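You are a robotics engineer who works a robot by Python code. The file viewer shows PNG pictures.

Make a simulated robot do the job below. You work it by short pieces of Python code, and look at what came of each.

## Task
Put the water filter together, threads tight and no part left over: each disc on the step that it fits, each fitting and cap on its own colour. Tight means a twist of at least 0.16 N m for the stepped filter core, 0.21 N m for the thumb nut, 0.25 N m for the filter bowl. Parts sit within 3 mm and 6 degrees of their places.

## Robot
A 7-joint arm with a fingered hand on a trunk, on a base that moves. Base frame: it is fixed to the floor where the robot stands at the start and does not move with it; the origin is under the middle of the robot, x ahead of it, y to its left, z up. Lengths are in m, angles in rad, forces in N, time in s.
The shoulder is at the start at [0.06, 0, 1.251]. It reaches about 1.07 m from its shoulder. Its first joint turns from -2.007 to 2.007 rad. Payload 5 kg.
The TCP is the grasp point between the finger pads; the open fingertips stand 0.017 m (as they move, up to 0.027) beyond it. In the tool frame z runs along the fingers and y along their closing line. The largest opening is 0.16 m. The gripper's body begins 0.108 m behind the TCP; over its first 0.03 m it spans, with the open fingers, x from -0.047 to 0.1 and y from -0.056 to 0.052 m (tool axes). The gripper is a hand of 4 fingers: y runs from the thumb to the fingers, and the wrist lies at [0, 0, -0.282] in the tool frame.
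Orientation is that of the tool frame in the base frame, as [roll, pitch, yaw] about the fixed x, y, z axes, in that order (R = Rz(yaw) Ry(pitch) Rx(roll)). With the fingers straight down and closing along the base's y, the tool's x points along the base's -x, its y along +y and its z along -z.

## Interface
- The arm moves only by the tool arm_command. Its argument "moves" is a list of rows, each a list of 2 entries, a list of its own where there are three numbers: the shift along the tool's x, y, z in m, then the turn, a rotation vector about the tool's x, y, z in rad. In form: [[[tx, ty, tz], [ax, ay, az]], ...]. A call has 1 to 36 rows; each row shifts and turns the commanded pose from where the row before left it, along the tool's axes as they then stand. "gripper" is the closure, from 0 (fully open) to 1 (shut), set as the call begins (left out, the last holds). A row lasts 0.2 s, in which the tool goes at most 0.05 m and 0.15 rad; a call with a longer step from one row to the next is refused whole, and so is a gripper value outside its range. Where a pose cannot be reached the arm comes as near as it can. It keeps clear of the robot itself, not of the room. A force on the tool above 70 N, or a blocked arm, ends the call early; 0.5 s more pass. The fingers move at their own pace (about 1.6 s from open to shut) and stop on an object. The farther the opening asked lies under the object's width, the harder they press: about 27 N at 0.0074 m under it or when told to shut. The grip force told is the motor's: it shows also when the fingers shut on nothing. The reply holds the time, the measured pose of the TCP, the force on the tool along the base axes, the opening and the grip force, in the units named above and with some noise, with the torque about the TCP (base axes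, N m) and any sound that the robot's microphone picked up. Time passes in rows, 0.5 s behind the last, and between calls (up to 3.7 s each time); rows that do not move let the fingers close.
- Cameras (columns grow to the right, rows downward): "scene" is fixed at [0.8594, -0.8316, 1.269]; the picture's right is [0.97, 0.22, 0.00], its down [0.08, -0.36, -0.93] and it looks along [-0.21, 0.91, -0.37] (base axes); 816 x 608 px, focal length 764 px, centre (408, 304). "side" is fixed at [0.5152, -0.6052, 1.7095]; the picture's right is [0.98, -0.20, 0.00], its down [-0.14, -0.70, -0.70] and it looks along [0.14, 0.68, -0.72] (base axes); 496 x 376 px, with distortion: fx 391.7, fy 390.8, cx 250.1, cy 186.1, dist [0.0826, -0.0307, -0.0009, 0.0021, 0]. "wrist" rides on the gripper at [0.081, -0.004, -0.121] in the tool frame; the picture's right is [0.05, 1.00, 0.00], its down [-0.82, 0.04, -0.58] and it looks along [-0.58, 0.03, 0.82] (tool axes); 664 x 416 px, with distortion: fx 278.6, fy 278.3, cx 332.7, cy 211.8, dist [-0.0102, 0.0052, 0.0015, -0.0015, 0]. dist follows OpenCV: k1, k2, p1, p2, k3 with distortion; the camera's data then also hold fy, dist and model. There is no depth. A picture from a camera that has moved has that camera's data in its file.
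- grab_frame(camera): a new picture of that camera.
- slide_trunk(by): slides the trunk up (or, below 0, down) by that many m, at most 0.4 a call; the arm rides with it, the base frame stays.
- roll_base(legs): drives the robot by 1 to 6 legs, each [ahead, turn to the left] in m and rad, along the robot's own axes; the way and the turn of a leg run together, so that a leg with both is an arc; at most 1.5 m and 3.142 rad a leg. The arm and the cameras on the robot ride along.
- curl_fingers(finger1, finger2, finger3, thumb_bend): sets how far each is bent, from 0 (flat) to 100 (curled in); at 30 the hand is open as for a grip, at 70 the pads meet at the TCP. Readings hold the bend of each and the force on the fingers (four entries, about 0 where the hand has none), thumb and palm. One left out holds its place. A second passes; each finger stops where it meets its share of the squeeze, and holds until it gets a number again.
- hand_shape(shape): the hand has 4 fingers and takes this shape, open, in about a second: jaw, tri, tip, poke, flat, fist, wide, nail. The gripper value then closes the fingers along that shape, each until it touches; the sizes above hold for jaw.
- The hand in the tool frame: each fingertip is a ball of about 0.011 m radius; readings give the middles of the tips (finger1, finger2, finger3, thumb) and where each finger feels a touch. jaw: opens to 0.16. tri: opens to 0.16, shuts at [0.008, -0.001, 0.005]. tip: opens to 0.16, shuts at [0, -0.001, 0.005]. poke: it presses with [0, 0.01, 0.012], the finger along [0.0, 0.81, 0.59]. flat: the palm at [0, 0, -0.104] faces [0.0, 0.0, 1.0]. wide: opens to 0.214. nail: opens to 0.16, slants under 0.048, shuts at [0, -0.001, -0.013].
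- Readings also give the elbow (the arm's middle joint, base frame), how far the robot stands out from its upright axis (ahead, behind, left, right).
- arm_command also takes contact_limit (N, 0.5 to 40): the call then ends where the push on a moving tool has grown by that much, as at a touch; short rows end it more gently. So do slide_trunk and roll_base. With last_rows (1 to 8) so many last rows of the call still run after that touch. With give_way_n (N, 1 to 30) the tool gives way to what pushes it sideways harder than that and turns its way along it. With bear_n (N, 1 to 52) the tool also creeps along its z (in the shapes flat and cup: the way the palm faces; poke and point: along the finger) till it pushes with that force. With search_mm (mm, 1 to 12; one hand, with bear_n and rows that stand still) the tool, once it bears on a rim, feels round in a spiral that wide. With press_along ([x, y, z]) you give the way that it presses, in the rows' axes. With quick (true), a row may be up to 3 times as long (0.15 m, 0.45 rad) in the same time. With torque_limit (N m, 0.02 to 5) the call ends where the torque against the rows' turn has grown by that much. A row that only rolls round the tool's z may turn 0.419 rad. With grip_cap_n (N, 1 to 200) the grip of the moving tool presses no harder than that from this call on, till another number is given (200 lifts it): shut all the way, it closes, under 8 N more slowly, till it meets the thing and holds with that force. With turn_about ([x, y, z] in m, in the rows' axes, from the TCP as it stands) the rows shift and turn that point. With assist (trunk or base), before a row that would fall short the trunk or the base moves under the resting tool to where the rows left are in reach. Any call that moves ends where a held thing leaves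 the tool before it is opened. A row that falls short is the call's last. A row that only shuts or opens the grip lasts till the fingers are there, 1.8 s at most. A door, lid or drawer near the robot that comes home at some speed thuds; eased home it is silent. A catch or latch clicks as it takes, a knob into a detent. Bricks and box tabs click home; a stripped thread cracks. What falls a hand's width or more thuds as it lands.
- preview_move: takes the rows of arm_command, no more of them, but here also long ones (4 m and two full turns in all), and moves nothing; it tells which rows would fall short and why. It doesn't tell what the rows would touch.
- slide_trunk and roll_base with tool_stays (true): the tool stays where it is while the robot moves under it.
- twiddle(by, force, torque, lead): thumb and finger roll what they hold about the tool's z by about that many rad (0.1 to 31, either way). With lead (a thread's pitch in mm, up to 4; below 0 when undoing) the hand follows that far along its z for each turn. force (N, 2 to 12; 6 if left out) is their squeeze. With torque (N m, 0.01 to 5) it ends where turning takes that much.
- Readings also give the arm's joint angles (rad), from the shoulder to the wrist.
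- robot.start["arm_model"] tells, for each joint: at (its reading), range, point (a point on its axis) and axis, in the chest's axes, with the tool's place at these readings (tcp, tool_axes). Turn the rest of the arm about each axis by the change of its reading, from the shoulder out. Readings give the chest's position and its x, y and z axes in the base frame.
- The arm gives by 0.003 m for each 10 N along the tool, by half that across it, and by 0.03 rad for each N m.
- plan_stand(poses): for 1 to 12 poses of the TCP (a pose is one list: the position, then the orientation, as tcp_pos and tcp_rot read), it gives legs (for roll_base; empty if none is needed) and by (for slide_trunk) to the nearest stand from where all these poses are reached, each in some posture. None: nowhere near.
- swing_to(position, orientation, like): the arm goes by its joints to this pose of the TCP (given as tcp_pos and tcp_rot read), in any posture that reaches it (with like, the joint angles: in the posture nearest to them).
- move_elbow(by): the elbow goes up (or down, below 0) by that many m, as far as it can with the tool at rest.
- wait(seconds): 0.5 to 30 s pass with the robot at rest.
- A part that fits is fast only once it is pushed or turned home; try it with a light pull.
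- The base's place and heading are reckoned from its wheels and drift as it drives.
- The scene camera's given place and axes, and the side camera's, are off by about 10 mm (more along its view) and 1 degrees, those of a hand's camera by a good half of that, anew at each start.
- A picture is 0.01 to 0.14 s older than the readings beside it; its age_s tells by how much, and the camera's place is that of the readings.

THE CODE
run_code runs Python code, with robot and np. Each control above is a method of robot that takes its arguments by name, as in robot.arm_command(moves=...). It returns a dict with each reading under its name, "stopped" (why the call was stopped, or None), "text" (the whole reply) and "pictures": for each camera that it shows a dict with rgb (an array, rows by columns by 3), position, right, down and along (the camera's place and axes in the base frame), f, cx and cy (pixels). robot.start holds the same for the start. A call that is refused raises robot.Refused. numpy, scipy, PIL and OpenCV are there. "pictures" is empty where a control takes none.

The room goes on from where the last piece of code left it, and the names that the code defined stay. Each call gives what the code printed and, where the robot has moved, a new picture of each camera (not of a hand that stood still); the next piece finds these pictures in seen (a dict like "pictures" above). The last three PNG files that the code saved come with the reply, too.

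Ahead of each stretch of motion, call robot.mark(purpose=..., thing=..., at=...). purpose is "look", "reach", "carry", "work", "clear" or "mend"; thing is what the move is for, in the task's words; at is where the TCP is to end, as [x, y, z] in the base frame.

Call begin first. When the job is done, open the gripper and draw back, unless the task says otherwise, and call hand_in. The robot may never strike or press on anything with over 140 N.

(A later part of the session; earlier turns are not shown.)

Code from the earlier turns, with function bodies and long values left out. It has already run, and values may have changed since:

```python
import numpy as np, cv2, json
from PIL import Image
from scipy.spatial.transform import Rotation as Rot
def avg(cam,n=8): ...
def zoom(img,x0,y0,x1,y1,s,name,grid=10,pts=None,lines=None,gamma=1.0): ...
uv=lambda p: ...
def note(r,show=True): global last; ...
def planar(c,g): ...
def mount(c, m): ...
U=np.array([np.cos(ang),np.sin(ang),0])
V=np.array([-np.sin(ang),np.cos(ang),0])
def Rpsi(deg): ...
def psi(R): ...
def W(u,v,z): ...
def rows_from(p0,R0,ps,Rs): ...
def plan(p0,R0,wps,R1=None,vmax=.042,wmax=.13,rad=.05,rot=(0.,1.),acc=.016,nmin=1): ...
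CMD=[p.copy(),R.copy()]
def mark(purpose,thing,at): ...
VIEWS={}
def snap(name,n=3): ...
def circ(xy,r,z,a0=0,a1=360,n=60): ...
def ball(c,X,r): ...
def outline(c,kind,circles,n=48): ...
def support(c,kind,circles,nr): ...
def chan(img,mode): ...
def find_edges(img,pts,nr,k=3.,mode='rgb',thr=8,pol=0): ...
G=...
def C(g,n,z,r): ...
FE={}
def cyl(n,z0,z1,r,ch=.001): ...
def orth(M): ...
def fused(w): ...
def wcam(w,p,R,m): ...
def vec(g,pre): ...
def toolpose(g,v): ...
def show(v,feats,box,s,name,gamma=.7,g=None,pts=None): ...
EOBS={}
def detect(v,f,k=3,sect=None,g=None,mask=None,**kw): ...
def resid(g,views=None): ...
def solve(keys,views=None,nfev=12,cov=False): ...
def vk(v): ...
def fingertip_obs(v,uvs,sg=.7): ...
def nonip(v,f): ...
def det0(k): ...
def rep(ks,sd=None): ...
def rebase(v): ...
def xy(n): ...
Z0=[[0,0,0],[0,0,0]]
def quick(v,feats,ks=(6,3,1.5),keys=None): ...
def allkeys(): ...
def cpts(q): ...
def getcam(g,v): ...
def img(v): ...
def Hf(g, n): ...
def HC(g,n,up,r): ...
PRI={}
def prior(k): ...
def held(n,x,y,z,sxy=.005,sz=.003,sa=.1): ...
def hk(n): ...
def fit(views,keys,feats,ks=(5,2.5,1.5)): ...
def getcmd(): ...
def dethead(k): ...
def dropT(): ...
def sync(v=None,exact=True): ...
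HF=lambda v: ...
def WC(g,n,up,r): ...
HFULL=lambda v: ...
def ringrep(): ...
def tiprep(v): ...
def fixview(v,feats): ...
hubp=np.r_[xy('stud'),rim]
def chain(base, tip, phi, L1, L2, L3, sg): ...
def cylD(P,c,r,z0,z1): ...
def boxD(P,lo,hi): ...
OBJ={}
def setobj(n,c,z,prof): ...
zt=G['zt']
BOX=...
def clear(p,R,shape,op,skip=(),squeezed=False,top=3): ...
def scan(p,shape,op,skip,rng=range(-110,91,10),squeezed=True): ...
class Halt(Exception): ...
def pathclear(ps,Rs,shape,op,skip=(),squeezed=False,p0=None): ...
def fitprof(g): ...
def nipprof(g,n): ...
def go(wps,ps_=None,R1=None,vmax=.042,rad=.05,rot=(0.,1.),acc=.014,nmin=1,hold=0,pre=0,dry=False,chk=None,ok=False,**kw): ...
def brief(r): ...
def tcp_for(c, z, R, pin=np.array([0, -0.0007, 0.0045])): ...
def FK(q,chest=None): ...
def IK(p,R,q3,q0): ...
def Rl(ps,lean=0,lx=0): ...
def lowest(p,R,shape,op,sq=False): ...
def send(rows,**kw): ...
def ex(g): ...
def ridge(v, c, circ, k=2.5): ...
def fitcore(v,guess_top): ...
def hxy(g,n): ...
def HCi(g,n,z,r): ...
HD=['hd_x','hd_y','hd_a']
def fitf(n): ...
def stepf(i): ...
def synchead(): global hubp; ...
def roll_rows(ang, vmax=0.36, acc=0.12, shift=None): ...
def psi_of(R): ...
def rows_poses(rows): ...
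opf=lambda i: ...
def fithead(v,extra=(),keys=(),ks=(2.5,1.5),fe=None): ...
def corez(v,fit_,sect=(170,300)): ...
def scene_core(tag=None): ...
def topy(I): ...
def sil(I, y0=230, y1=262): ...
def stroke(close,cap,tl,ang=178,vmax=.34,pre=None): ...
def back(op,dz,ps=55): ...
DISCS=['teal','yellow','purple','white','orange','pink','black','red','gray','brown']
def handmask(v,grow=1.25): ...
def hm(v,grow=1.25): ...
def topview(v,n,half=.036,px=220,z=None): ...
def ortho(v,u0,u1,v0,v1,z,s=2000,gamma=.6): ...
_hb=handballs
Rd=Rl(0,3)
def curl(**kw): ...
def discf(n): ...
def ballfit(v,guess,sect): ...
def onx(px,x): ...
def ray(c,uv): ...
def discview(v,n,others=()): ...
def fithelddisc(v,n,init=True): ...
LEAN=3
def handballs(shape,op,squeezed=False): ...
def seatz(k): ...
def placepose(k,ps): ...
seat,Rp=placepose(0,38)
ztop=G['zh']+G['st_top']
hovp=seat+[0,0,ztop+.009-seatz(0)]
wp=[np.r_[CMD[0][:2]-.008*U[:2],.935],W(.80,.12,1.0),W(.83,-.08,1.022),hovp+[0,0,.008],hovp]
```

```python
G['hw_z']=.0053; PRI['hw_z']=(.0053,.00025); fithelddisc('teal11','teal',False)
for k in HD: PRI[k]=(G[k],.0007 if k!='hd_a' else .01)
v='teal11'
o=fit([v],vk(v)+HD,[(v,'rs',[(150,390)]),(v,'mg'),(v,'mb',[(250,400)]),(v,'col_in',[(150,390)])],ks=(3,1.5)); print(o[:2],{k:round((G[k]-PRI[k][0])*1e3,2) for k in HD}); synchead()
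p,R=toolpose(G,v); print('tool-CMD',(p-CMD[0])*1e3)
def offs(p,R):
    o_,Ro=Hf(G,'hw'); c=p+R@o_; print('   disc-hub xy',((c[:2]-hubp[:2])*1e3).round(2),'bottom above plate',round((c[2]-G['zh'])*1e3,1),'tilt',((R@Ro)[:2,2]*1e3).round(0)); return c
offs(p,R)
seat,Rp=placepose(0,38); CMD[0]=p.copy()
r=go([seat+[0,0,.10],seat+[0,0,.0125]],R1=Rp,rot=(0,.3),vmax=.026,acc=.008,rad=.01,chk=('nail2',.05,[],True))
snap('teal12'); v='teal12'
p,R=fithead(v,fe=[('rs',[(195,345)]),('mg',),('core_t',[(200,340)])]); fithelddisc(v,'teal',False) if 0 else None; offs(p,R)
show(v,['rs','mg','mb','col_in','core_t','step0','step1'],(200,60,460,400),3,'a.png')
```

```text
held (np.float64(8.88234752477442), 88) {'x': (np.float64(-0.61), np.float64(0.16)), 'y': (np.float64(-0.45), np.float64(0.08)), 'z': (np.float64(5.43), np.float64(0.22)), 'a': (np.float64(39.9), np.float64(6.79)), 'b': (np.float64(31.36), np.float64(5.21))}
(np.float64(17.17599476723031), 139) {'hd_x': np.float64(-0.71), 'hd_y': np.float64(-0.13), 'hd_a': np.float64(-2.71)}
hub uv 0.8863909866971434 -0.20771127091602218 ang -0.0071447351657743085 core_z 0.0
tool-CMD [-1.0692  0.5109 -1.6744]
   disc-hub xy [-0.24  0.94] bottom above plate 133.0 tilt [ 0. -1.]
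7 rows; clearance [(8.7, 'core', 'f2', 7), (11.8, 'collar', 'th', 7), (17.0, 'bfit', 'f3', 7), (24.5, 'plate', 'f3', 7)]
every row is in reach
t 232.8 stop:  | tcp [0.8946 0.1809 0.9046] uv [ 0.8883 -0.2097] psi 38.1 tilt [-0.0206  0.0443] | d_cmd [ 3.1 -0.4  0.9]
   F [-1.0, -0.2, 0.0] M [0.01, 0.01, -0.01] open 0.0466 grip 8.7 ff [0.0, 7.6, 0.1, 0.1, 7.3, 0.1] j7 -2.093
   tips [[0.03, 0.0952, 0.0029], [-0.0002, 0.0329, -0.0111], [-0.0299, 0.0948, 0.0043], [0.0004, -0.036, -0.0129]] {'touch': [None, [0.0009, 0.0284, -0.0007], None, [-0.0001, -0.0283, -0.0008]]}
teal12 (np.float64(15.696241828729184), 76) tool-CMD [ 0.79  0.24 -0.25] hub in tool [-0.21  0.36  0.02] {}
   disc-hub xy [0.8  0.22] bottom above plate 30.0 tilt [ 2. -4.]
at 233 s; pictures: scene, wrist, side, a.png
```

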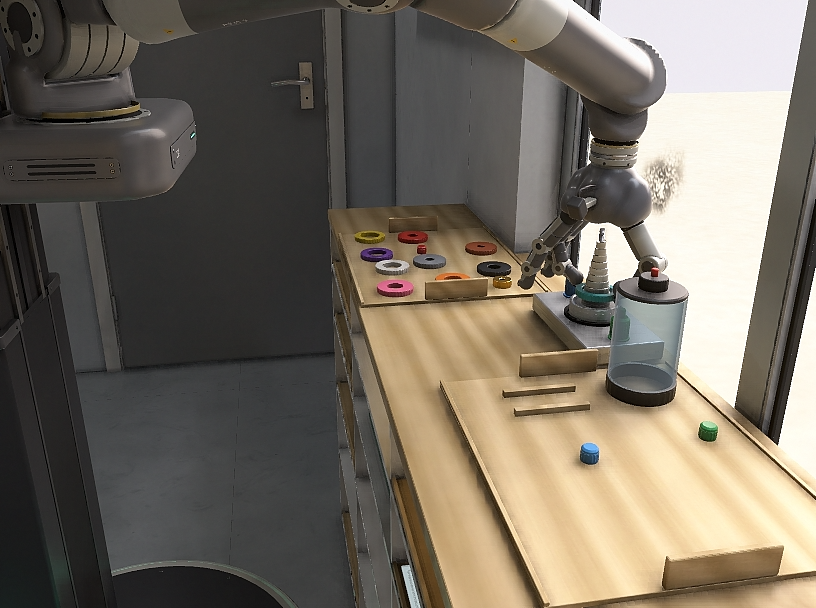

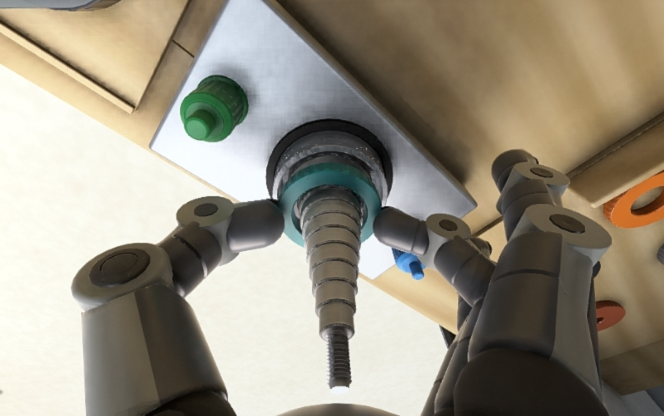

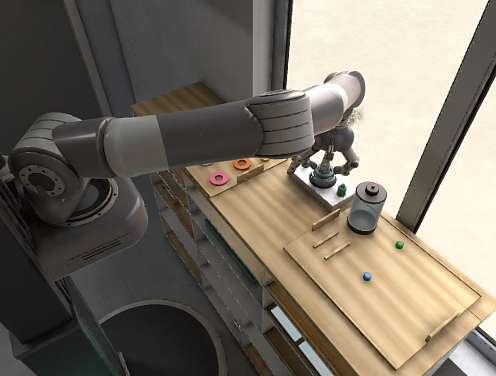

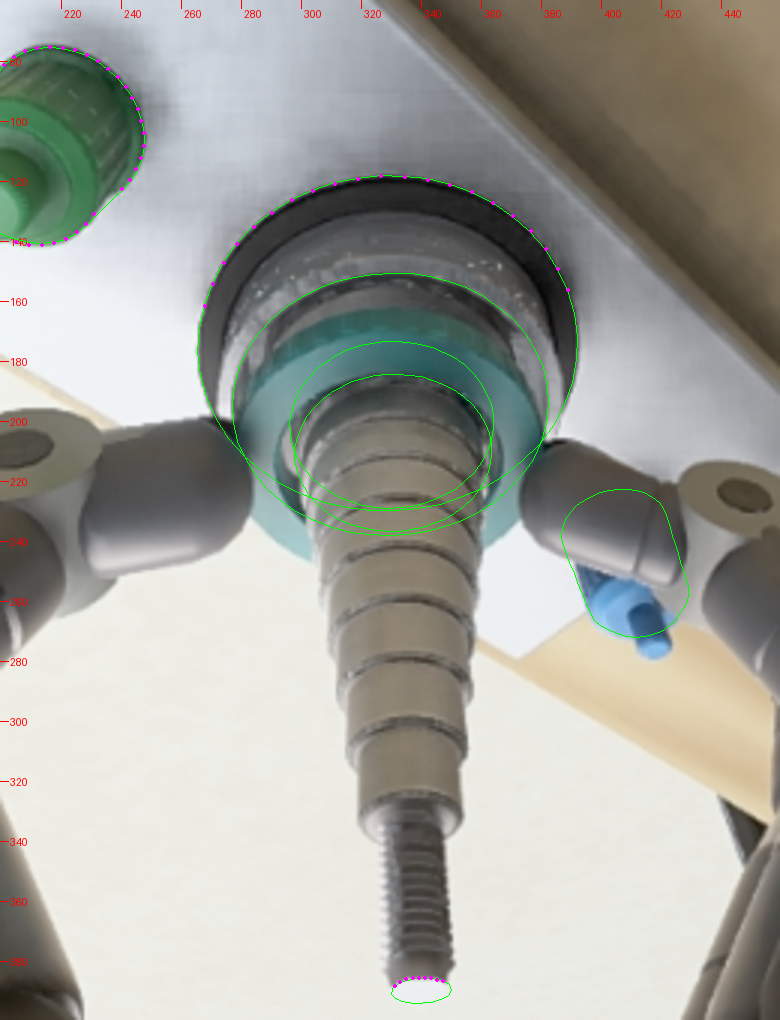

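```python
mark('work','teal disc',seat)
CMD[0]=p.copy()
r=go([seat+[0,0,.0105],seat-[0,0,.0005]],vmax=.003,acc=.003,rad=.001,contact_limit=2.5)
snap('teal13'); v='teal13'
p,R=fithead(v,fe=[('rs',[(195,345)]),('mg',)]); offs(p,R)
show(v,['rs','mg','mb','col_in','core_t','step0','step1'],(230,100,430,280),5,'a.png')
```

```text
t 234.6 stop: stopped in row 5: the force on the tool changed by as much as was asked; the commanded pos | tcp [0.8926 0.181  0.8936] uv [ 0.8865 -0.2087] psi 38.1 tilt [-0.0206  0.0443] | d_cmd [ 1.1 -0.3  2.9]
   F [1.1, 1.9, 0.6] M [-0.02, 0.0, -0.02] open 0.0467 grip 8.7 ff [0.1, 7.9, 0.0, 0.0, 7.2, 0.0] j7 -2.086
   tips [[0.0301, 0.0944, 0.0041], [0.0001, 0.0333, -0.012], [-0.0299, 0.0948, 0.0043], [-0.0001, -0.0379, -0.0129]] {'touch': [None, [0.0002, 0.0276, -0.002], None, [0.0003, -0.0287, -0.0012]]}
teal13 (np.float64(13.429426149686883), 62) tool-CMD [-1.19  0.68 -0.61] hub in tool [-0.47 -0.48 -0.  ] {}
   disc-hub xy [-0.07  0.38] bottom above plate 19.6 tilt [ 1. -2.]
at 235 s; pictures: scene, wrist, side, a.png
```

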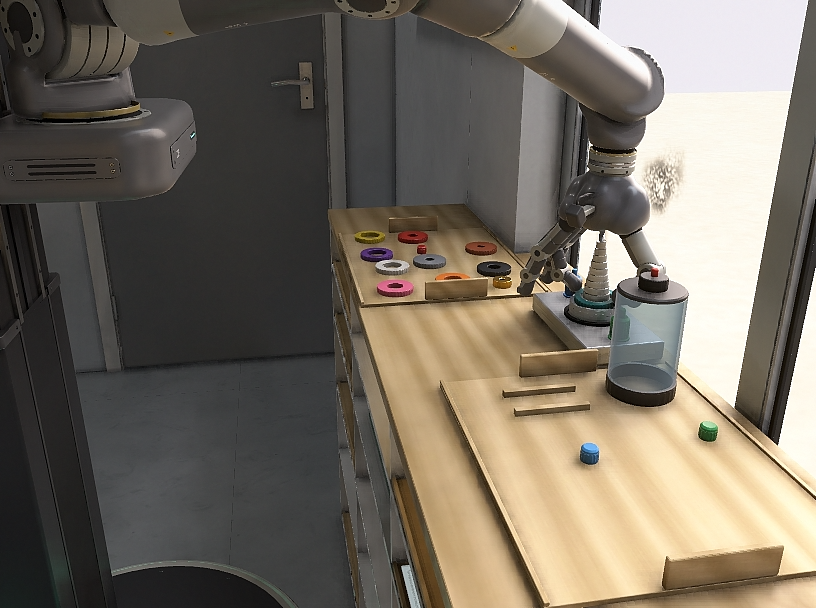

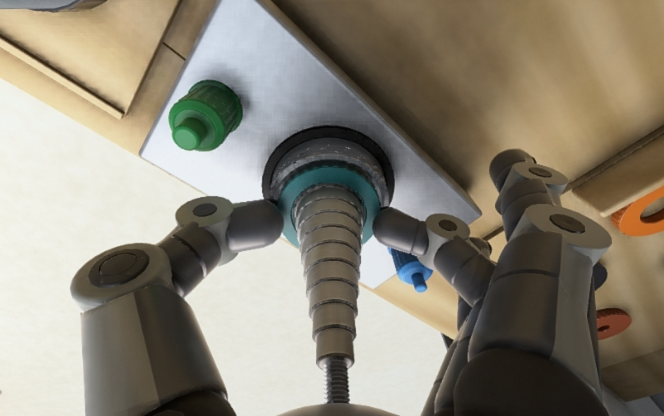

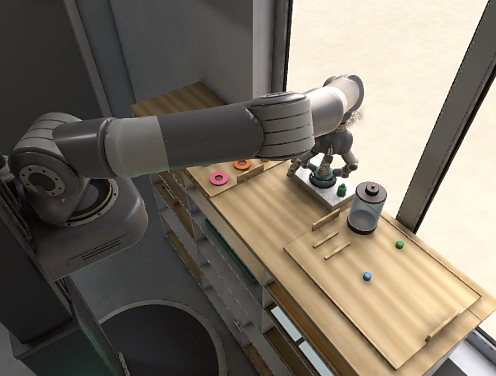

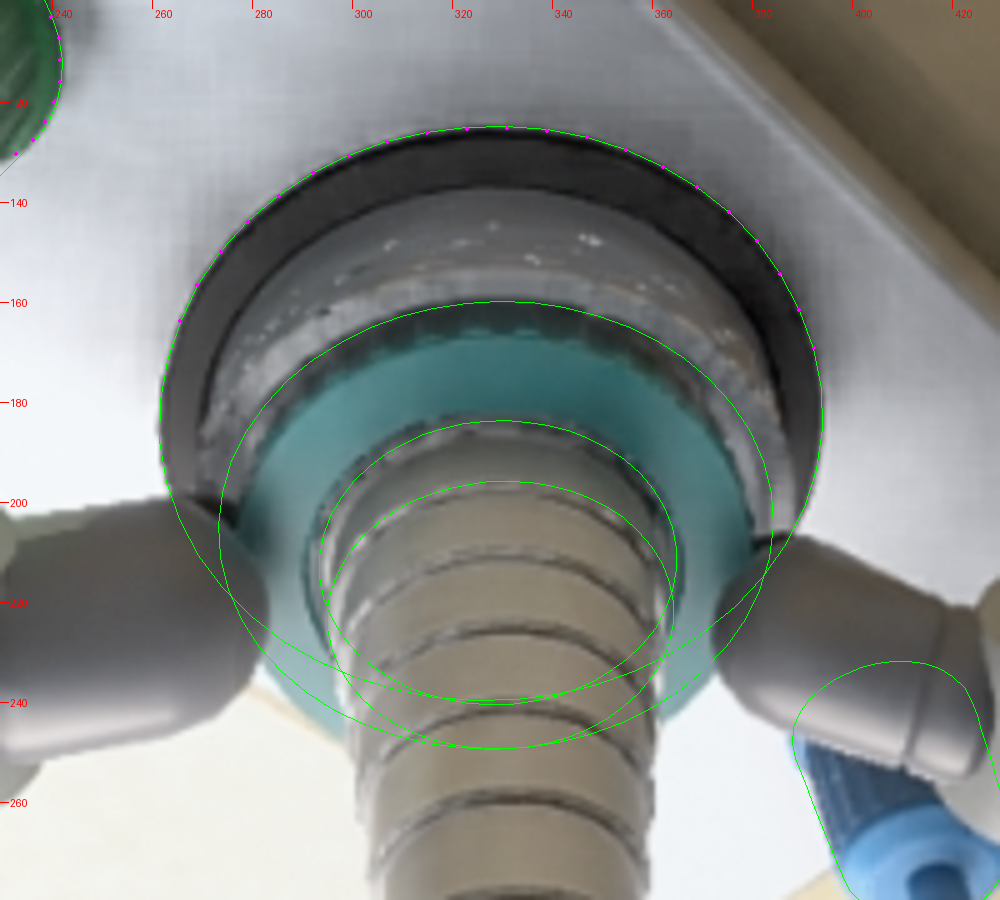

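```python
PD=np.array([0,-.0006,.0053])
for n in DISCS[1:]: setobj(n,xy(n),zt,[(.0289,0,.0083)])
done=[]
for n in DISCS[1:]:
    done.append(n); out=[]
    for ps in range(-100,91,5):
        R_=Rl(ps,7 if n=='brown' else 0); p_=tcp_for(xy(n),zt,R_,PD); c_=min(clear(p_,R_,'nail2',.056,done,True,1)[0],clear(p_,R_,'nail2',.048,done,True,1)[0]); out.append((ps,c_))
    print(n,' '.join('%d:%d%s'%(a,c_[0],c_[1][:2]) for a,c_ in out if c_[0]>1))
```

```text
yellow -30:1h1 -25:7h1 -20:11h1 -15:15h1 -10:15pu -5:14pu 0:14pu 5:14pu 10:15pu 15:17pu 20:19ri 25:15ri 30:12ri 35:11ri 40:11re 45:7re 50:4re 55:2re
purple 65:2ri 70:1ri 75:1ri
white -10:5rc -5:9pi 0:10pi 5:11pi 10:6ri 45:1ri
orange 55:3h2
pink -70:1ri -65:2ri -35:1gr -5:5gr 0:10ri 5:1ri 75:2ri 80:1ri 85:1ri 90:1ri
black -100:2ri -95:2ri -90:2ri -85:2ri -80:2ri -75:3ri -70:2wa
red -100:5br -95:14br -90:13h1 -85:7h1 -80:3h1 50:1h1 55:6h1 60:5ri 65:3ri 70:3ri 75:3ri 80:3ri 85:3ri 90:4ri
gray -100:2br -25:4br -20:4rc 20:2rc 25:6rc 30:11rc 35:15rc 40:19rc 45:17ri 50:12ri 55:8ri 60:6ri 65:4ri 70:3ri 75:3ri 80:3ri 85:4ri 90:5ri
brown 0:2ri 5:8h1 10:13h1 15:16wa 20:14wa 25:10h1 30:8h1 35:7wa 40:5ri 45:3ri 50:1ri
at 235 s; pictures: none, as the robot has not moved
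```

```python
def clearpick(p_,R_,op,skip,top=1):
    B,nm=handballs('nail2',op,False); ex_=[(x,.112,-.005,.011) for x in(.03,-.03)]; B=np.vstack([B,ex_]); nm=nm+['f1','f3']; P=p_+B[:,:3]@R_.T; out=[]
    for n,L in OBJ.items():
        if n in skip: continue
        d=np.min([cylD(P,*c) for c in L],0)-B[:,3]; i=d.argmin(); out.append((round(d[i]*1e3,1),n,nm[i]))
    for n,(lo,hi) in BOX.items():
        d=boxD(P,lo,hi)-B[:,3]
        if n.startswith('rim'): d[-2:]=1
        i=d.argmin(); out.append((round(d[i]*1e3,1),n,nm[i]))
    return sorted(out)[:top]
done=[]
for n in DISCS[1:]:
    done.append(n); out=[]
    for ps in range(-100,91,5):
        R_=Rl(ps,7 if n=='brown' else 0); p_=tcp_for(xy(n),zt,R_,PD); out.append((ps,clearpick(p_,R_,.056,done)[0]))
    print(n,' '.join('%d:%d%s'%(a,c_[0],c_[1][:2]) for a,c_ in out if c_[0]>1))
```

```text
yellow -30:2h1 -25:7h1 -20:12h1 -15:17pu -10:15pu -5:15pu 0:15pu 5:15pu 10:16pu 15:18pu 20:20pu 25:21ri 30:17ri 35:14ri 40:11re 45:7re 50:4re 55:2re
purple 45:1wh 50:5wh 55:4ri 60:3ri 65:2ri 70:1ri 75:1ri
white -45:2gr -40:6gr -35:2rc -15:6rc -10:10pi -5:10pi 0:11pi 5:12pi 10:8ri 15:2ri 20:2ri 25:4ri 30:9ri 35:11ri 40:4ri 45:2ri 50:2ri 55:6ri 60:7gr 65:4gr 70:1gr
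orange -100:1nu -95:1bl 55:3h2 60:3nu
pink -70:1ri -65:2ri -35:1gr -5:4gr 0:13gr 5:5ri 10:2ri 15:2ri 20:5h2 75:2ri 80:1ri 85:1ri 90:1ri
black -100:2ri -95:2ri -90:2ri -85:2ri -80:2ri -75:3ri -70:2wa
red -100:3br -95:13br -90:20ri -85:18ri -80:14h1 -75:11h1 -70:7h1 -65:4h1 -60:5h1 -55:1h1 50:1h1 55:7h1 60:5ri 65:3ri 70:3ri 75:3ri 80:3ri 85:3ri 90:4ri
gray -100:5br -25:8br -20:4rc 20:2rc 25:6rc 30:11rc 35:15rc 40:19rc 45:17ri 50:12ri 55:8ri 60:6ri 65:4ri 70:3ri 75:3ri 80:3ri 85:4ri 90:5ri
brown -5:6ri 0:7h1 5:8h1 10:13h1 15:16wa 20:14wa 25:10h1 30:8h1 35:7wa 40:5ri 45:3ri 50:1ri
at 235 s; pictures: none, as the robot has not moved
```

```python
OPN=.056
def setstack(k):   # k discs are on the core
    setobj('stack',hubp[:2],seatz(0),[(.0289,0,G['st_dh']*k-.0007)])
def leave_and_hover(n,ps,lean,prev,k,dry=False):
    global Rd,LEAN
    LEAN=lean; Rd=Rl(ps,lean); pd=tcp_for(xy(n),zt,Rd,PD); hov=pd+[0,0,.0165]
    setstack(k); up=np.r_[CMD[0][:2],1.025]; u,v=np.ravel(uv(pd))[:2]
    mid=W(min(.8,u+.03),min(-.04,v-.03),1.02 if v>.05 else 1.01)
    wp=[up,mid,hov+[0,0,.055]-.012*V*(v>.05),hov] if v>.1 else [up,(up+hov)/2*[1,1,0]+[0,0,1.02],hov+[0,0,.06],hov]
    a=dict(R1=Rd,rot=(.25,.8),rad=.035,vmax=.042,acc=.011)
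    if dry: return go(wp,dry=True,chk=('nail2',OPN,['stack','collar'],False),**a)
    mark('clear',prev+' disc',up)
    send([[list(CMD[1].T@np.array([0,0,.002])),[0,0,0]]]*2,gripper=1-OPN/.16)
    if max(last['finger forces'])>1.5: raise Halt('still touching')
    mark('reach',n+' disc',pd)
    return go(wp,chk=('nail2',OPN,['stack','collar'],False),**a)
def locate(n,v):
    snap(v); m=hm(v,1.0); c=getcam(G,v)
    ks=vk(v)+[n+'_x',n+'_y']; old=xy(n).copy()
    for k_ in[k_ for k_ in EOBS if k_[1] in(n,n+'_h')]: del EOBS[k_]
    for k_ in('_x','_y'): PRI[n+k_]=(G[n+k_],.004)
    fs=[(v,n,[(195,345),(30,150)]),(v,n+'_h')]
    fit([v],ks,fs[:1],ks=(6,3)); o=fit([v],ks+[n+'_hr'],fs,ks=(3,1.5))
    p,R=toolpose(G,v); setobj(n,xy(n),zt,[(.0289,0,.0083)])
    print(n,o[:2],'moved',((xy(n)-old)*1e3).round(1),'hole r',round(G[n+'_hr']*1e3,2),'tool-CMD',((p-CMD[0])*1e3).round(1),'disc in tool',(R.T@(np.r_[xy(n),zt]-p)*1e3).round(1))
    return p,R
CMD[:]=getcmd()
leave_and_hover('yellow',28,0,'teal',1,dry=True)
```

```text
21 rows; clearance [(7.7, 'core', 'body', 1), (11.4, 'yellow', 'th', 21), (22.3, 'gfit', 'th', 1), (23.0, 'plate', 'th', 1)]
every row is in reach
at 235 s; pictures: scene, wrist, side
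```

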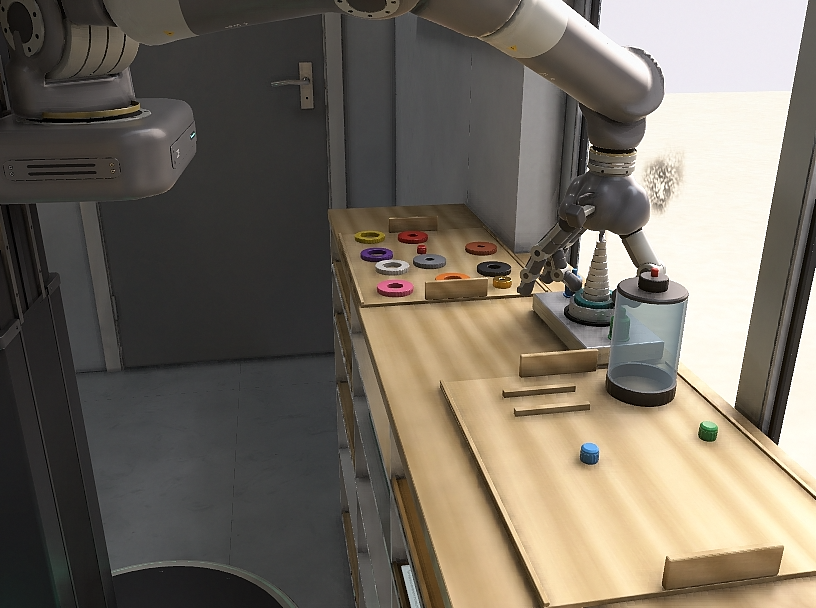

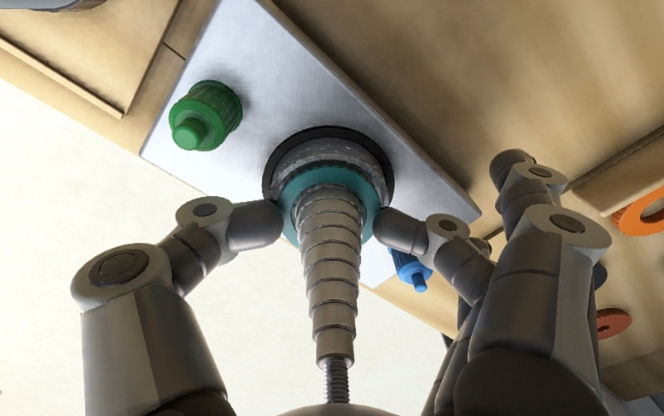

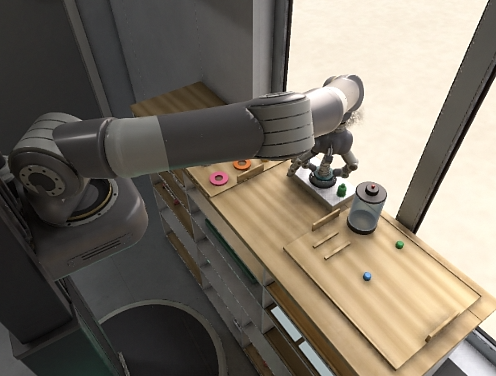

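```python
r=leave_and_hover('yellow',28,0,'teal',1)
p,R=locate('yellow','yellow0')
A=show('yellow0',['yellow','yellow_h'],(240,120,420,260),5,None); s_=avg('scene',4)[0]['rgb']; B=zoom(s_,555,265,635,330,10,None,gamma=.7)
I=Image.new('RGB',(1700,700)); I.paste(A,(0,0)); I.paste(B,(900,0)); I.save('a.png')
```

```text
t 235.4 stop:  | tcp [0.8927 0.1818 0.8986] uv [ 0.8869 -0.2081] psi 38.0 tilt [-0.021   0.0435] | d_cmd [1.  1.2 0.6]
   F [-0.3, 0.2, 0.2] M [0.0, 0.01, 0.0] open 0.052 grip 0.0 ff [0.0, 0.0, 0.0, 0.1, 0.0, 0.0] j7 -2.086
   tips [[0.03, 0.1001, 0.0016], [0.0008, 0.038, -0.0072], [-0.0305, 0.0996, 0.0018], [0.0003, -0.0406, -0.009]] {}
21 rows; clearance [(10.5, 'core', 'f2', 1), (11.4, 'yellow', 'th', 21), (23.9, 'gfit', 'th', 1), (26.0, 'red', 'th', 21)]
every row is in reach
t 240.0 stop:  | tcp [0.4641 0.5239 0.8682] uv [0.6406 0.2819] psi 27.9 tilt [-0.0009 -0.0018] | d_cmd [-0.6  0.2 -0.1]
   F [0.0, -0.2, -0.1] M [-0.04, 0.03, -0.02] open 0.0558 grip 0.1 ff [0.0, 0.1, 0.0, 0.0, 0.0, 0.0] j7 -0.806
   tips [[0.0293, 0.1239, -0.0148], [0.0003, 0.0388, -0.0062], [-0.0304, 0.1235, -0.0145], [0.0003, -0.0408, -0.0089]] {}
yellow (np.float64(12.688872575382618), 94) moved [-0.4 -1.8] hole r 18.71 tool-CMD [-0.2  0.2 -0.7] disc in tool [ 1.7 -1.6 21.1]
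at 240 s; pictures: scene, wrist, side, a.png
```

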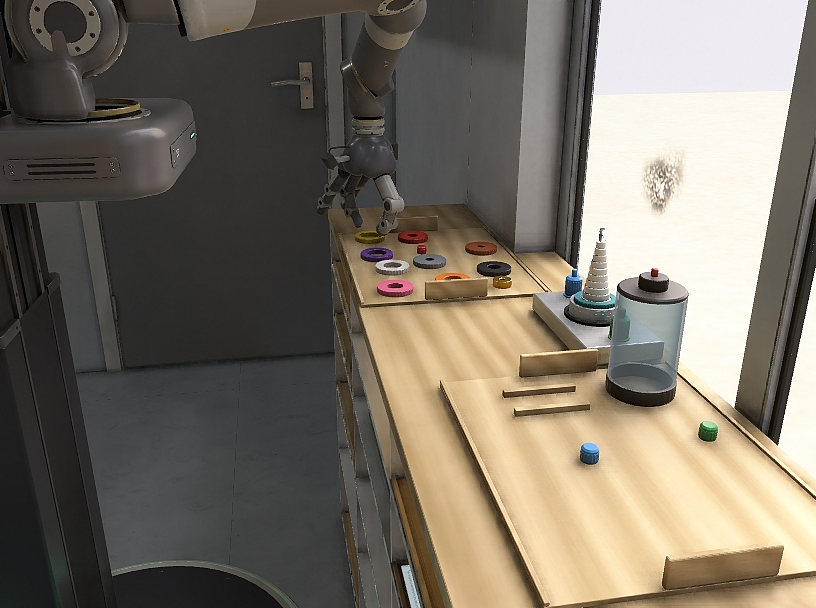

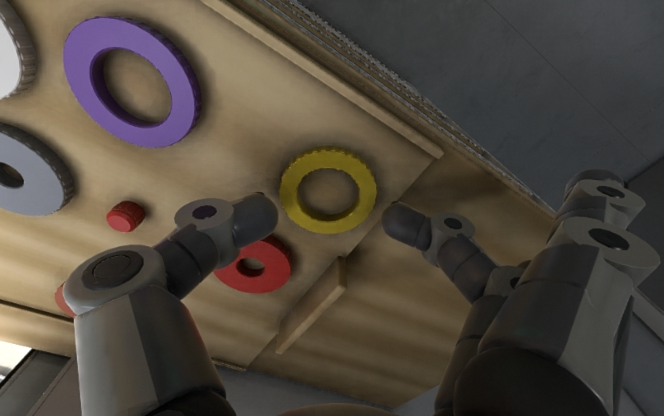

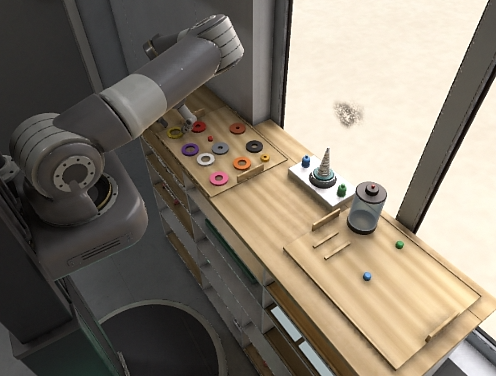

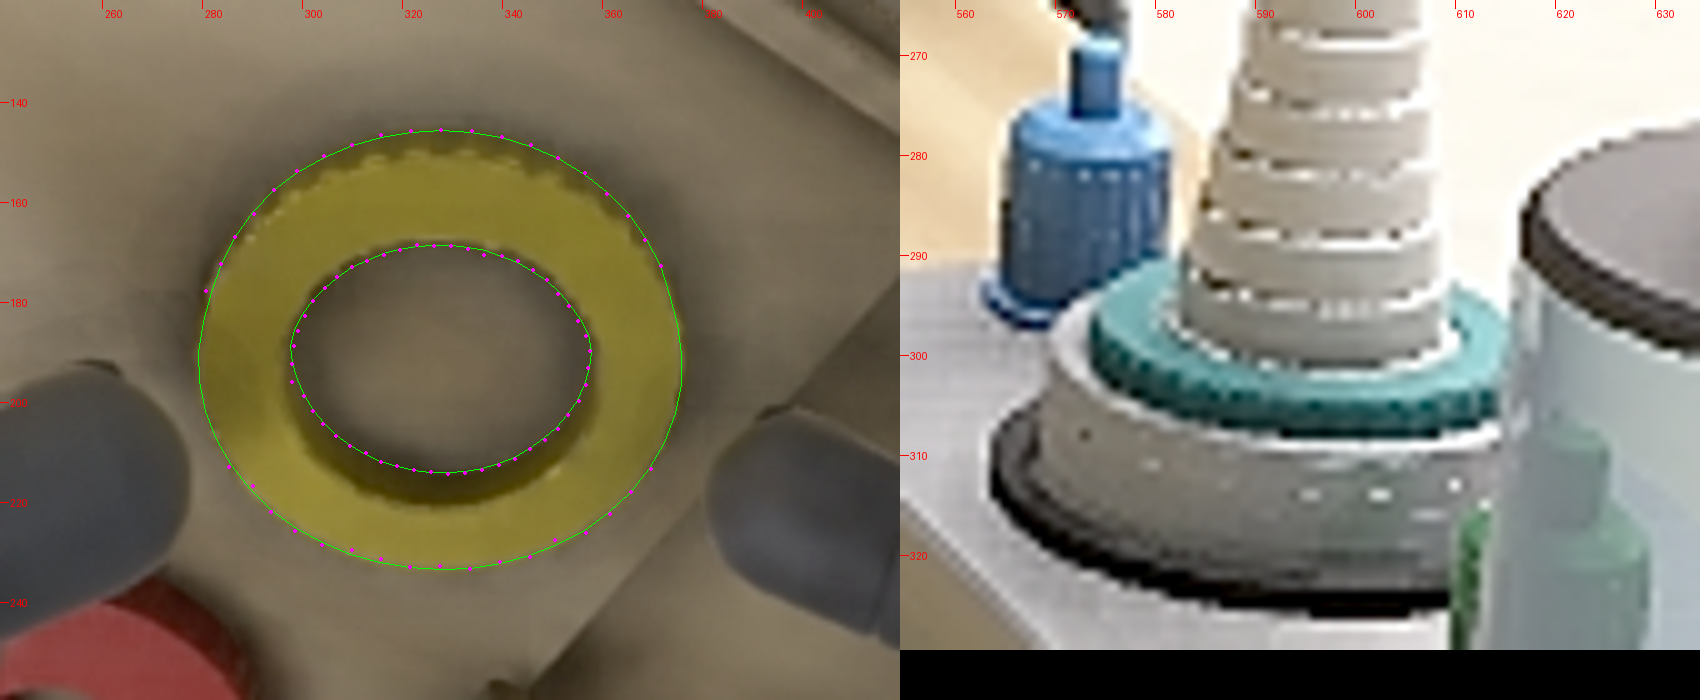

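```python
def others(v,names):
    m=hm(v,1.05)
    for n in names:
        for k_ in[k_ for k_ in EOBS if k_[1] in(n,n+'_h')]: del EOBS[k_]
        old=xy(n).copy()
        for k_ in('_x','_y'): PRI[n+k_]=(G[n+k_],.002)
        o=fit([v],[n+'_x',n+'_y'],[(v,n,None,dict(mask=m)),(v,n+'_h',None,dict(mask=m))],ks=(5,2.5)); o=fit([v],[n+'_x',n+'_y',n+'_hr'],[(v,n,None,dict(mask=m)),(v,n+'_h',None,dict(mask=m))],ks=(2.5,1.5))
        print('  ',n,round(o[0]),o[1],((xy(n)-old)*1e3).round(1),'hole',round(G[n+'_hr']*1e3,2)); setobj(n,xy(n),zt,[(.0289,0,.0083)])
        for k_ in[k_ for k_ in EOBS if k_[1] in(n,n+'_h')]: del EOBS[k_]
others('yellow0',['purple','gray'])
def down_and_pinch(n,p):
    pd=tcp_for(xy(n),zt,Rd,PD); CMD[0]=CMD[0]+(p-CMD[0])*[.8,.8,1]
    r=go([pd+[0,0,.0115],pd-[0,0,.002]],vmax=.0034,acc=.0034,rad=.002,contact_limit=3)
    p,R=discview(n+'1',n); d=R.T@(np.r_[xy(n),zt]-p)
    if not(abs(d[0])<.003 and abs(d[1]+.0006)<.002 and d[2]<.0068): raise Halt('not down round the disc')
    CMD[:]=getcmd()
    r=send([[list(CMD[1].T@np.array([0,0,-.001])),[0,0,0]]]*2+[Z0,Z0],gripper=1-.034/.16,grip_cap_n=9)
    return d
d=down_and_pinch('yellow',p)
mark('carry','yellow disc',np.r_[hubp[:2],seatz(1)+.005])
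r=go([CMD[0]+[0,0,.02]],vmax=.008,acc=.004)
snap('yellow2'); held('hw',0,-.0005,d[2],sxy=.003,sz=.0003,sa=.06); fithelddisc('yellow2','yellow',False).save('a.png')
```

```text
purple 17 180 [-0.5 -2. ] hole 17.44
   gray 19 137 [-1.4 -1.4] hole 8.76
t 241.9 stop: stopped in row 6: the force on the tool changed by as much as was asked; the commanded pos | tcp [0.4651 0.5221 0.8527] uv [0.6408 0.2798] psi 28.0 tilt [-0.0001 -0.0012] | d_cmd [0.9 0.1 2.9]
   F [0.6, -0.8, 1.6] M [-0.06, -0.02, -0.05] open 0.0558 grip 0.0 ff [0.1, 0.0, 0.0, 0.0, 1.1, 0.0] j7 -0.791
   tips [[0.0293, 0.1239, -0.0148], [0.0003, 0.0388, -0.0062], [-0.0304, 0.1235, -0.0145], [0.0003, -0.0403, -0.0078]] {'touch': [None, None, None, [0.0, -0.0365, 0.0066]]}
(np.float64(11.099864249972438), 70) tool-CMD [-0.6 -0.1 -0.7] disc in tool [ 0.2 -0.4  5.6]
t 243.2 stop:  | tcp [0.4643 0.523  0.851 ] uv [0.6404 0.281 ] psi 28.0 tilt [-0.0011 -0.0004] | d_cmd [0.1 0.8 0.1]
   F [0.4, 0.6, 1.9] M [0.0, -0.01, -0.01] open 0.052 grip 4.7 ff [0.0, 2.7, 0.1, 0.0, 2.3, 0.0] j7 -0.791
   tips [[0.0301, 0.1095, -0.0038], [0.0001, 0.0344, -0.0089], [-0.0305, 0.1114, -0.0043], [0.0, -0.0381, -0.01]] {'mean force': [0.04, 0.38, 2.0], 'touch': [None, [-0.0015, 0.0282, -0.0029], None, [0.001, -0.0286, -0.0031]]}
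t 244.5 stop:  | tcp [0.4634 0.5227 0.8719] uv [0.6395 0.2811] psi 28.0 tilt [-0.0011 -0.0004] | d_cmd [-0.8  0.5  1. ]
   F [-0.1, -0.1, 0.5] M [0.01, 0.0, -0.01] open 0.0505 grip 9.1 ff [0.1, 5.6, 0.0, 0.0, 5.6, 0.0] j7 -0.799
   tips [[0.03, 0.0999, 0.0019], [-0.0002, 0.0338, -0.0084], [-0.0304, 0.0997, 0.0018], [-0.0001, -0.0366, -0.0118]] {'touch': [None, [-0.0043, 0.0281, 0.0011], None, [0.0043, -0.0294, 0.0]]}
held (np.float64(17.434699204062447), 88) {'x': (np.float64(0.44), np.float64(0.19)), 'y': (np.float64(-0.92), np.float64(0.09)), 'z': (np.float64(5.6), np.float64(0.26)), 'a': (np.float64(20.59), np.float64(8.91)), 'b': (np.float64(-30.1), np.float64(6.29))}
at 245 s; pictures: scene, wrist, side, a.png
```

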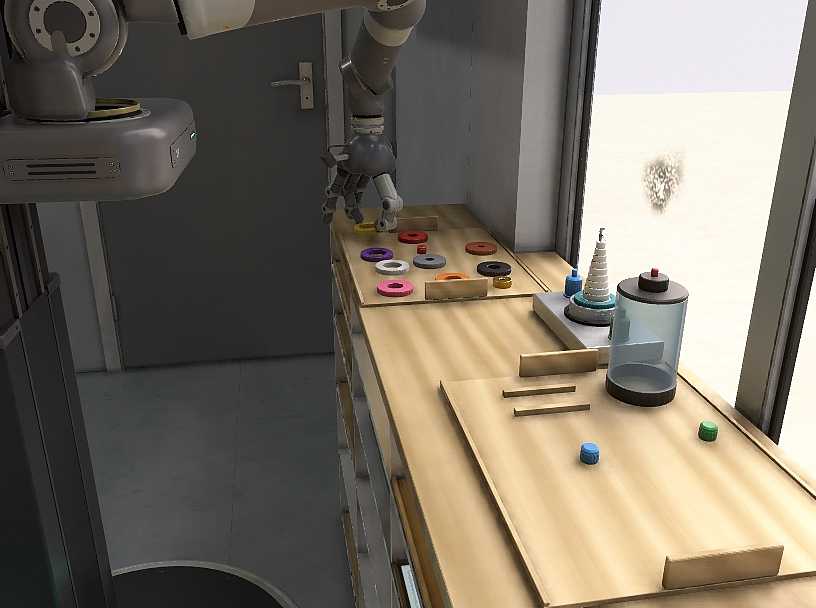

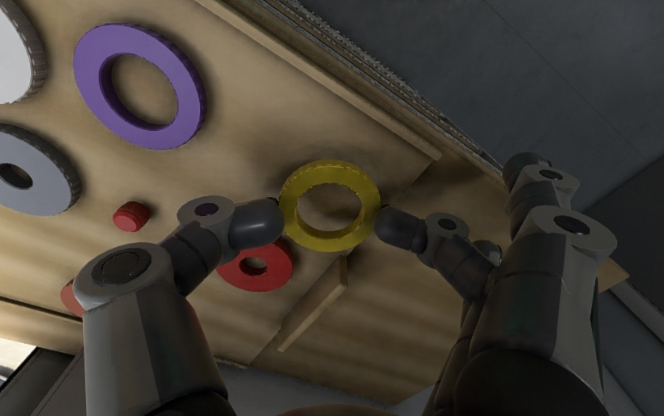

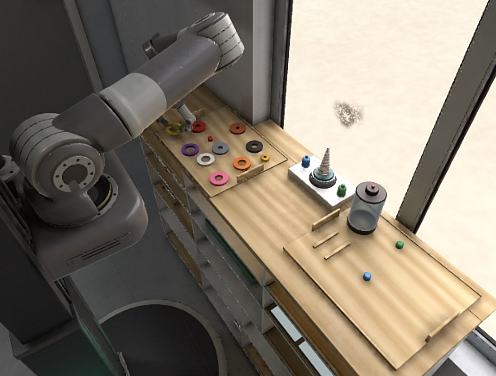

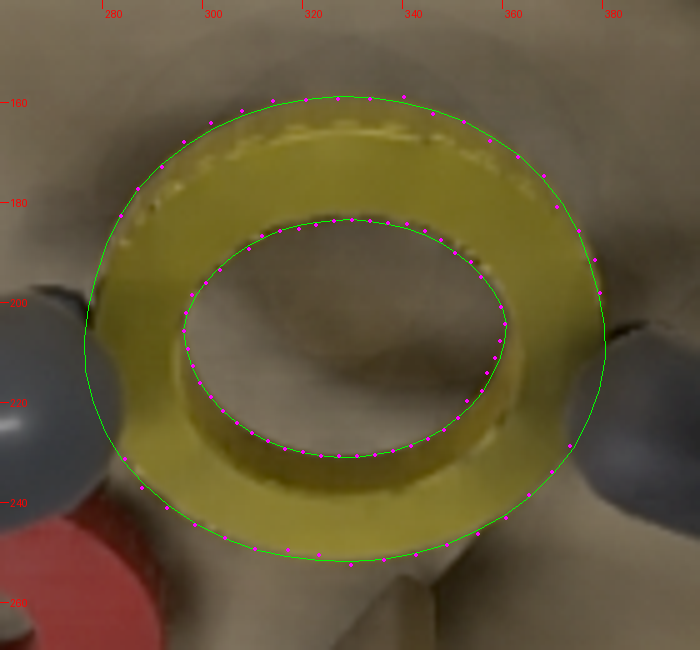

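```python
def placepose(k,ps):
    o_,Ro=Hf(G,'hw'); Rc_=Rot.from_rotvec([.7*G['hw_a'],np.radians(LEAN)+.6*(G['hw_b']-np.radians(LEAN)),0]).as_matrix(); R=Rl(ps)@Rc_.T; return np.r_[hubp[:2],seatz(k)]-R@o_,R
def carry(n,k,ps):
    OBJ.pop(n,None); seat,Rp=placepose(k,ps); hovp=seat+[0,0,G['zh']+G['st_top']+.008-seatz(k)]
    u,v=np.ravel(uv(CMD[0]))[:2]; mark('carry',n+' disc',seat)
    a=np.r_[CMD[0][:2]-(.008*U[:2] if u>.8 else 0),max(CMD[0][2]+.035,.915)]
    wp=[a,W(min(.83,(u+.886)/2+.02),min(-.06,(v-.208)/2),1.022),hovp+[0,0,.008],hovp]
    if u>.8 and v>.1: wp.insert(1,W(.805,.09,.985))
    return go(wp,R1=Rp,rot=(.2,.85),rad=.035,vmax=.04,acc=.009,chk=('nail2',.05,['rimF','rimB'],True))
def headfit(v,fe):
    for k_ in HD: PRI[k_]=(G[k_],.0004 if k_!='hd_a' else .006)
    o=fit([v],vk(v)+HD,[(v,*f) for f in fe],ks=(3,1.5)); p,R=toolpose(G,v)
    print(v,o[:2],'head moved',[round((G[k_]-PRI[k_][0])*1e3,2) for k_ in HD],'tool-CMD',((p-CMD[0])*1e3).round(1)); synchead()
    for k_ in[k_ for k_ in EOBS if k_[0]==v]: VIEWS[v].setdefault('obs',{})[k_[1]]=len(EOBS[k_][0])
    return p,R
def thread_down(n,k,ps):
    v=n+'3'; snap(v); fithelddisc(v,n,False)
    p,R=headfit(v,[('rs',[(150,390)]),('mg',),('mb',[(250,400)])]); c=offs(p,R)
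    seat,Rp=placepose(k,ps); CMD[0]=CMD[0]+(p-CMD[0])*[.6,.6,1]
    if seatz(k)+.0125<c[2]-.015:
        go([seat+[0,0,c[2]-seatz(k)-.012],seat+[0,0,.0125]],R1=Rp,rot=(0,.3),vmax=.026,acc=.007,rad=.004,chk=('nail2',.05,[],True))
        v=n+'4'; snap(v); p,R=fithead(v,fe=[('rs',[(195,345)]),('mg',)]); offs(p,R); CMD[0]=CMD[0]+(p-CMD[0])*[.9,.9,1]
    return seat,Rp
def seat_disc(n,k,seat,Rp):
    mark('work',n+' disc',seat)
    r=go([seat+[0,0,.0105],seat-[0,0,.0015]],R1=Rp,vmax=.003,acc=.003,rad=.001,contact_limit=2.5)
    v=n+'5'; snap(v); p,R=fithead(v,fe=[('rs',[(195,345)]),('mg',)]); c=offs(p,R); gap=c[2]-seatz(k); print('   gap to seat',round(gap*1e3,1))
    return gap
r=carry('yellow',1,36)
seat,Rp=thread_down('yellow',1,36)
gap=seat_disc('yellow',1,seat,Rp)
show('yellow5',['rs','mg','step1','step2'],(230,100,430,280),5,'a.png')
```

```text
19 rows; clearance [(22.1, 'core', 'th', 17), (25.2, 'pane', 'body', 19), (34.2, 'red', 'th', 1), (39.4, 'purple', 'th', 1)]
every row is in reach
t 248.8 stop:  | tcp [0.8904 0.1833 1.0066] uv [ 0.8855 -0.2057] psi 35.5 tilt [-0.0248 -0.01  ] | d_cmd [-1.2  0.5 -0.8]
   F [-0.5, 0.5, -0.6] M [0.0, 0.01, 0.02] open 0.0504 grip 8.5 ff [0.0, 5.9, 0.0, 0.1, 5.9, 0.0] j7 -2.138
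   tips [[0.0304, 0.0943, 0.0051], [-0.0002, 0.0338, -0.0084], [-0.0302, 0.0949, 0.0051], [-0.0001, -0.0362, -0.0117]] {'touch': [None, [-0.0038, 0.0276, 0.0012], None, [0.0029, -0.0293, -0.0002]]}
held (np.float64(20.643915202875025), 83) {'x': (np.float64(-0.18), np.float64(0.19)), 'y': (np.float64(-0.77), np.float64(0.09)), 'z': (np.float64(5.73), np.float64(0.26)), 'a': (np.float64(-7.61), np.float64(10.85)), 'b': (np.float64(-36.12), np.float64(7.79))}
yellow3 (np.float64(11.7183700929026), 110) head moved [np.float64(-0.11), np.float64(-0.13), np.float64(-2.41)] tool-CMD [-1.4  0.3 -1.1]
hub uv 0.8862379747730242 -0.20778635065779302 ang -0.009554806015201117 core_z 0.0
   disc-hub xy [-1.1   1.08] bottom above plate 132.5 tilt [-14.  25.]
7 rows; clearance [(9.5, 'core', 'th', 7), (15.9, 'bfit', 'f3', 7), (20.1, 'stack', 'th', 7), (22.7, 'collar', 'th', 7)]
every row is in reach
t 250.4 stop:  | tcp [0.8917 0.1819 0.9143] uv [ 0.8861 -0.2075] psi 36.1 tilt [-0.0055 -0.0233] | d_cmd [ 0.5 -0.2  1.3]
   F [0.1, 0.2, 0.1] M [-0.01, 0.01, 0.04] open 0.0504 grip 9.2 ff [0.0, 6.0, 0.0, 0.0, 5.8, 0.0] j7 -2.035
   tips [[0.0304, 0.0943, 0.0051], [-0.0002, 0.0338, -0.0084], [-0.0302, 0.0949, 0.0051], [-0.0001, -0.0362, -0.0117]] {'touch': [None, [-0.0042, 0.0281, 0.0002], None, [0.0042, -0.0282, -0.0012]]}
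yellow4 (np.float64(10.610755668057305), 68) tool-CMD [-0.19  0.33 -0.36] hub in tool [ 0.15 -1.13  0.01] {}
   disc-hub xy [-0.18  0.33] bottom above plate 38.9 tilt [ 5. 13.]
t 252.1 stop: stopped in row 5: the force on the tool changed by as much as was asked; the commanded pos | tcp [0.893  0.1821 0.9031] uv [ 0.8873 -0.2079] psi 36.1 tilt [-0.0027 -0.0225] | d_cmd [1.8 0.  4.1]
   F [-0.6, 0.6, 0.2] M [0.02, -0.01, -0.01] open 0.0501 grip 9.6 ff [0.0, 6.1, 0.0, 0.1, 6.0, 0.0] j7 -2.03
   tips [[0.0304, 0.0943, 0.0051], [-0.0001, 0.0326, -0.0094], [-0.0302, 0.0949, 0.0051], [-0.0002, -0.0365, -0.0121]] {'touch': [None, [-0.0036, 0.0285, 0.0005], None, [0.0046, -0.0284, 0.0001]]}
yellow5 (np.float64(8.405082240232938), 66) tool-CMD [-1.29  0.57 -1.24] hub in tool [ 0.69 -0.66  0.02] {}
   disc-hub xy [0.5  0.58] bottom above plate 28.2 tilt [ 7. 13.]
   gap to seat 1.4
at 252 s; pictures: scene, wrist, side, a.png
```

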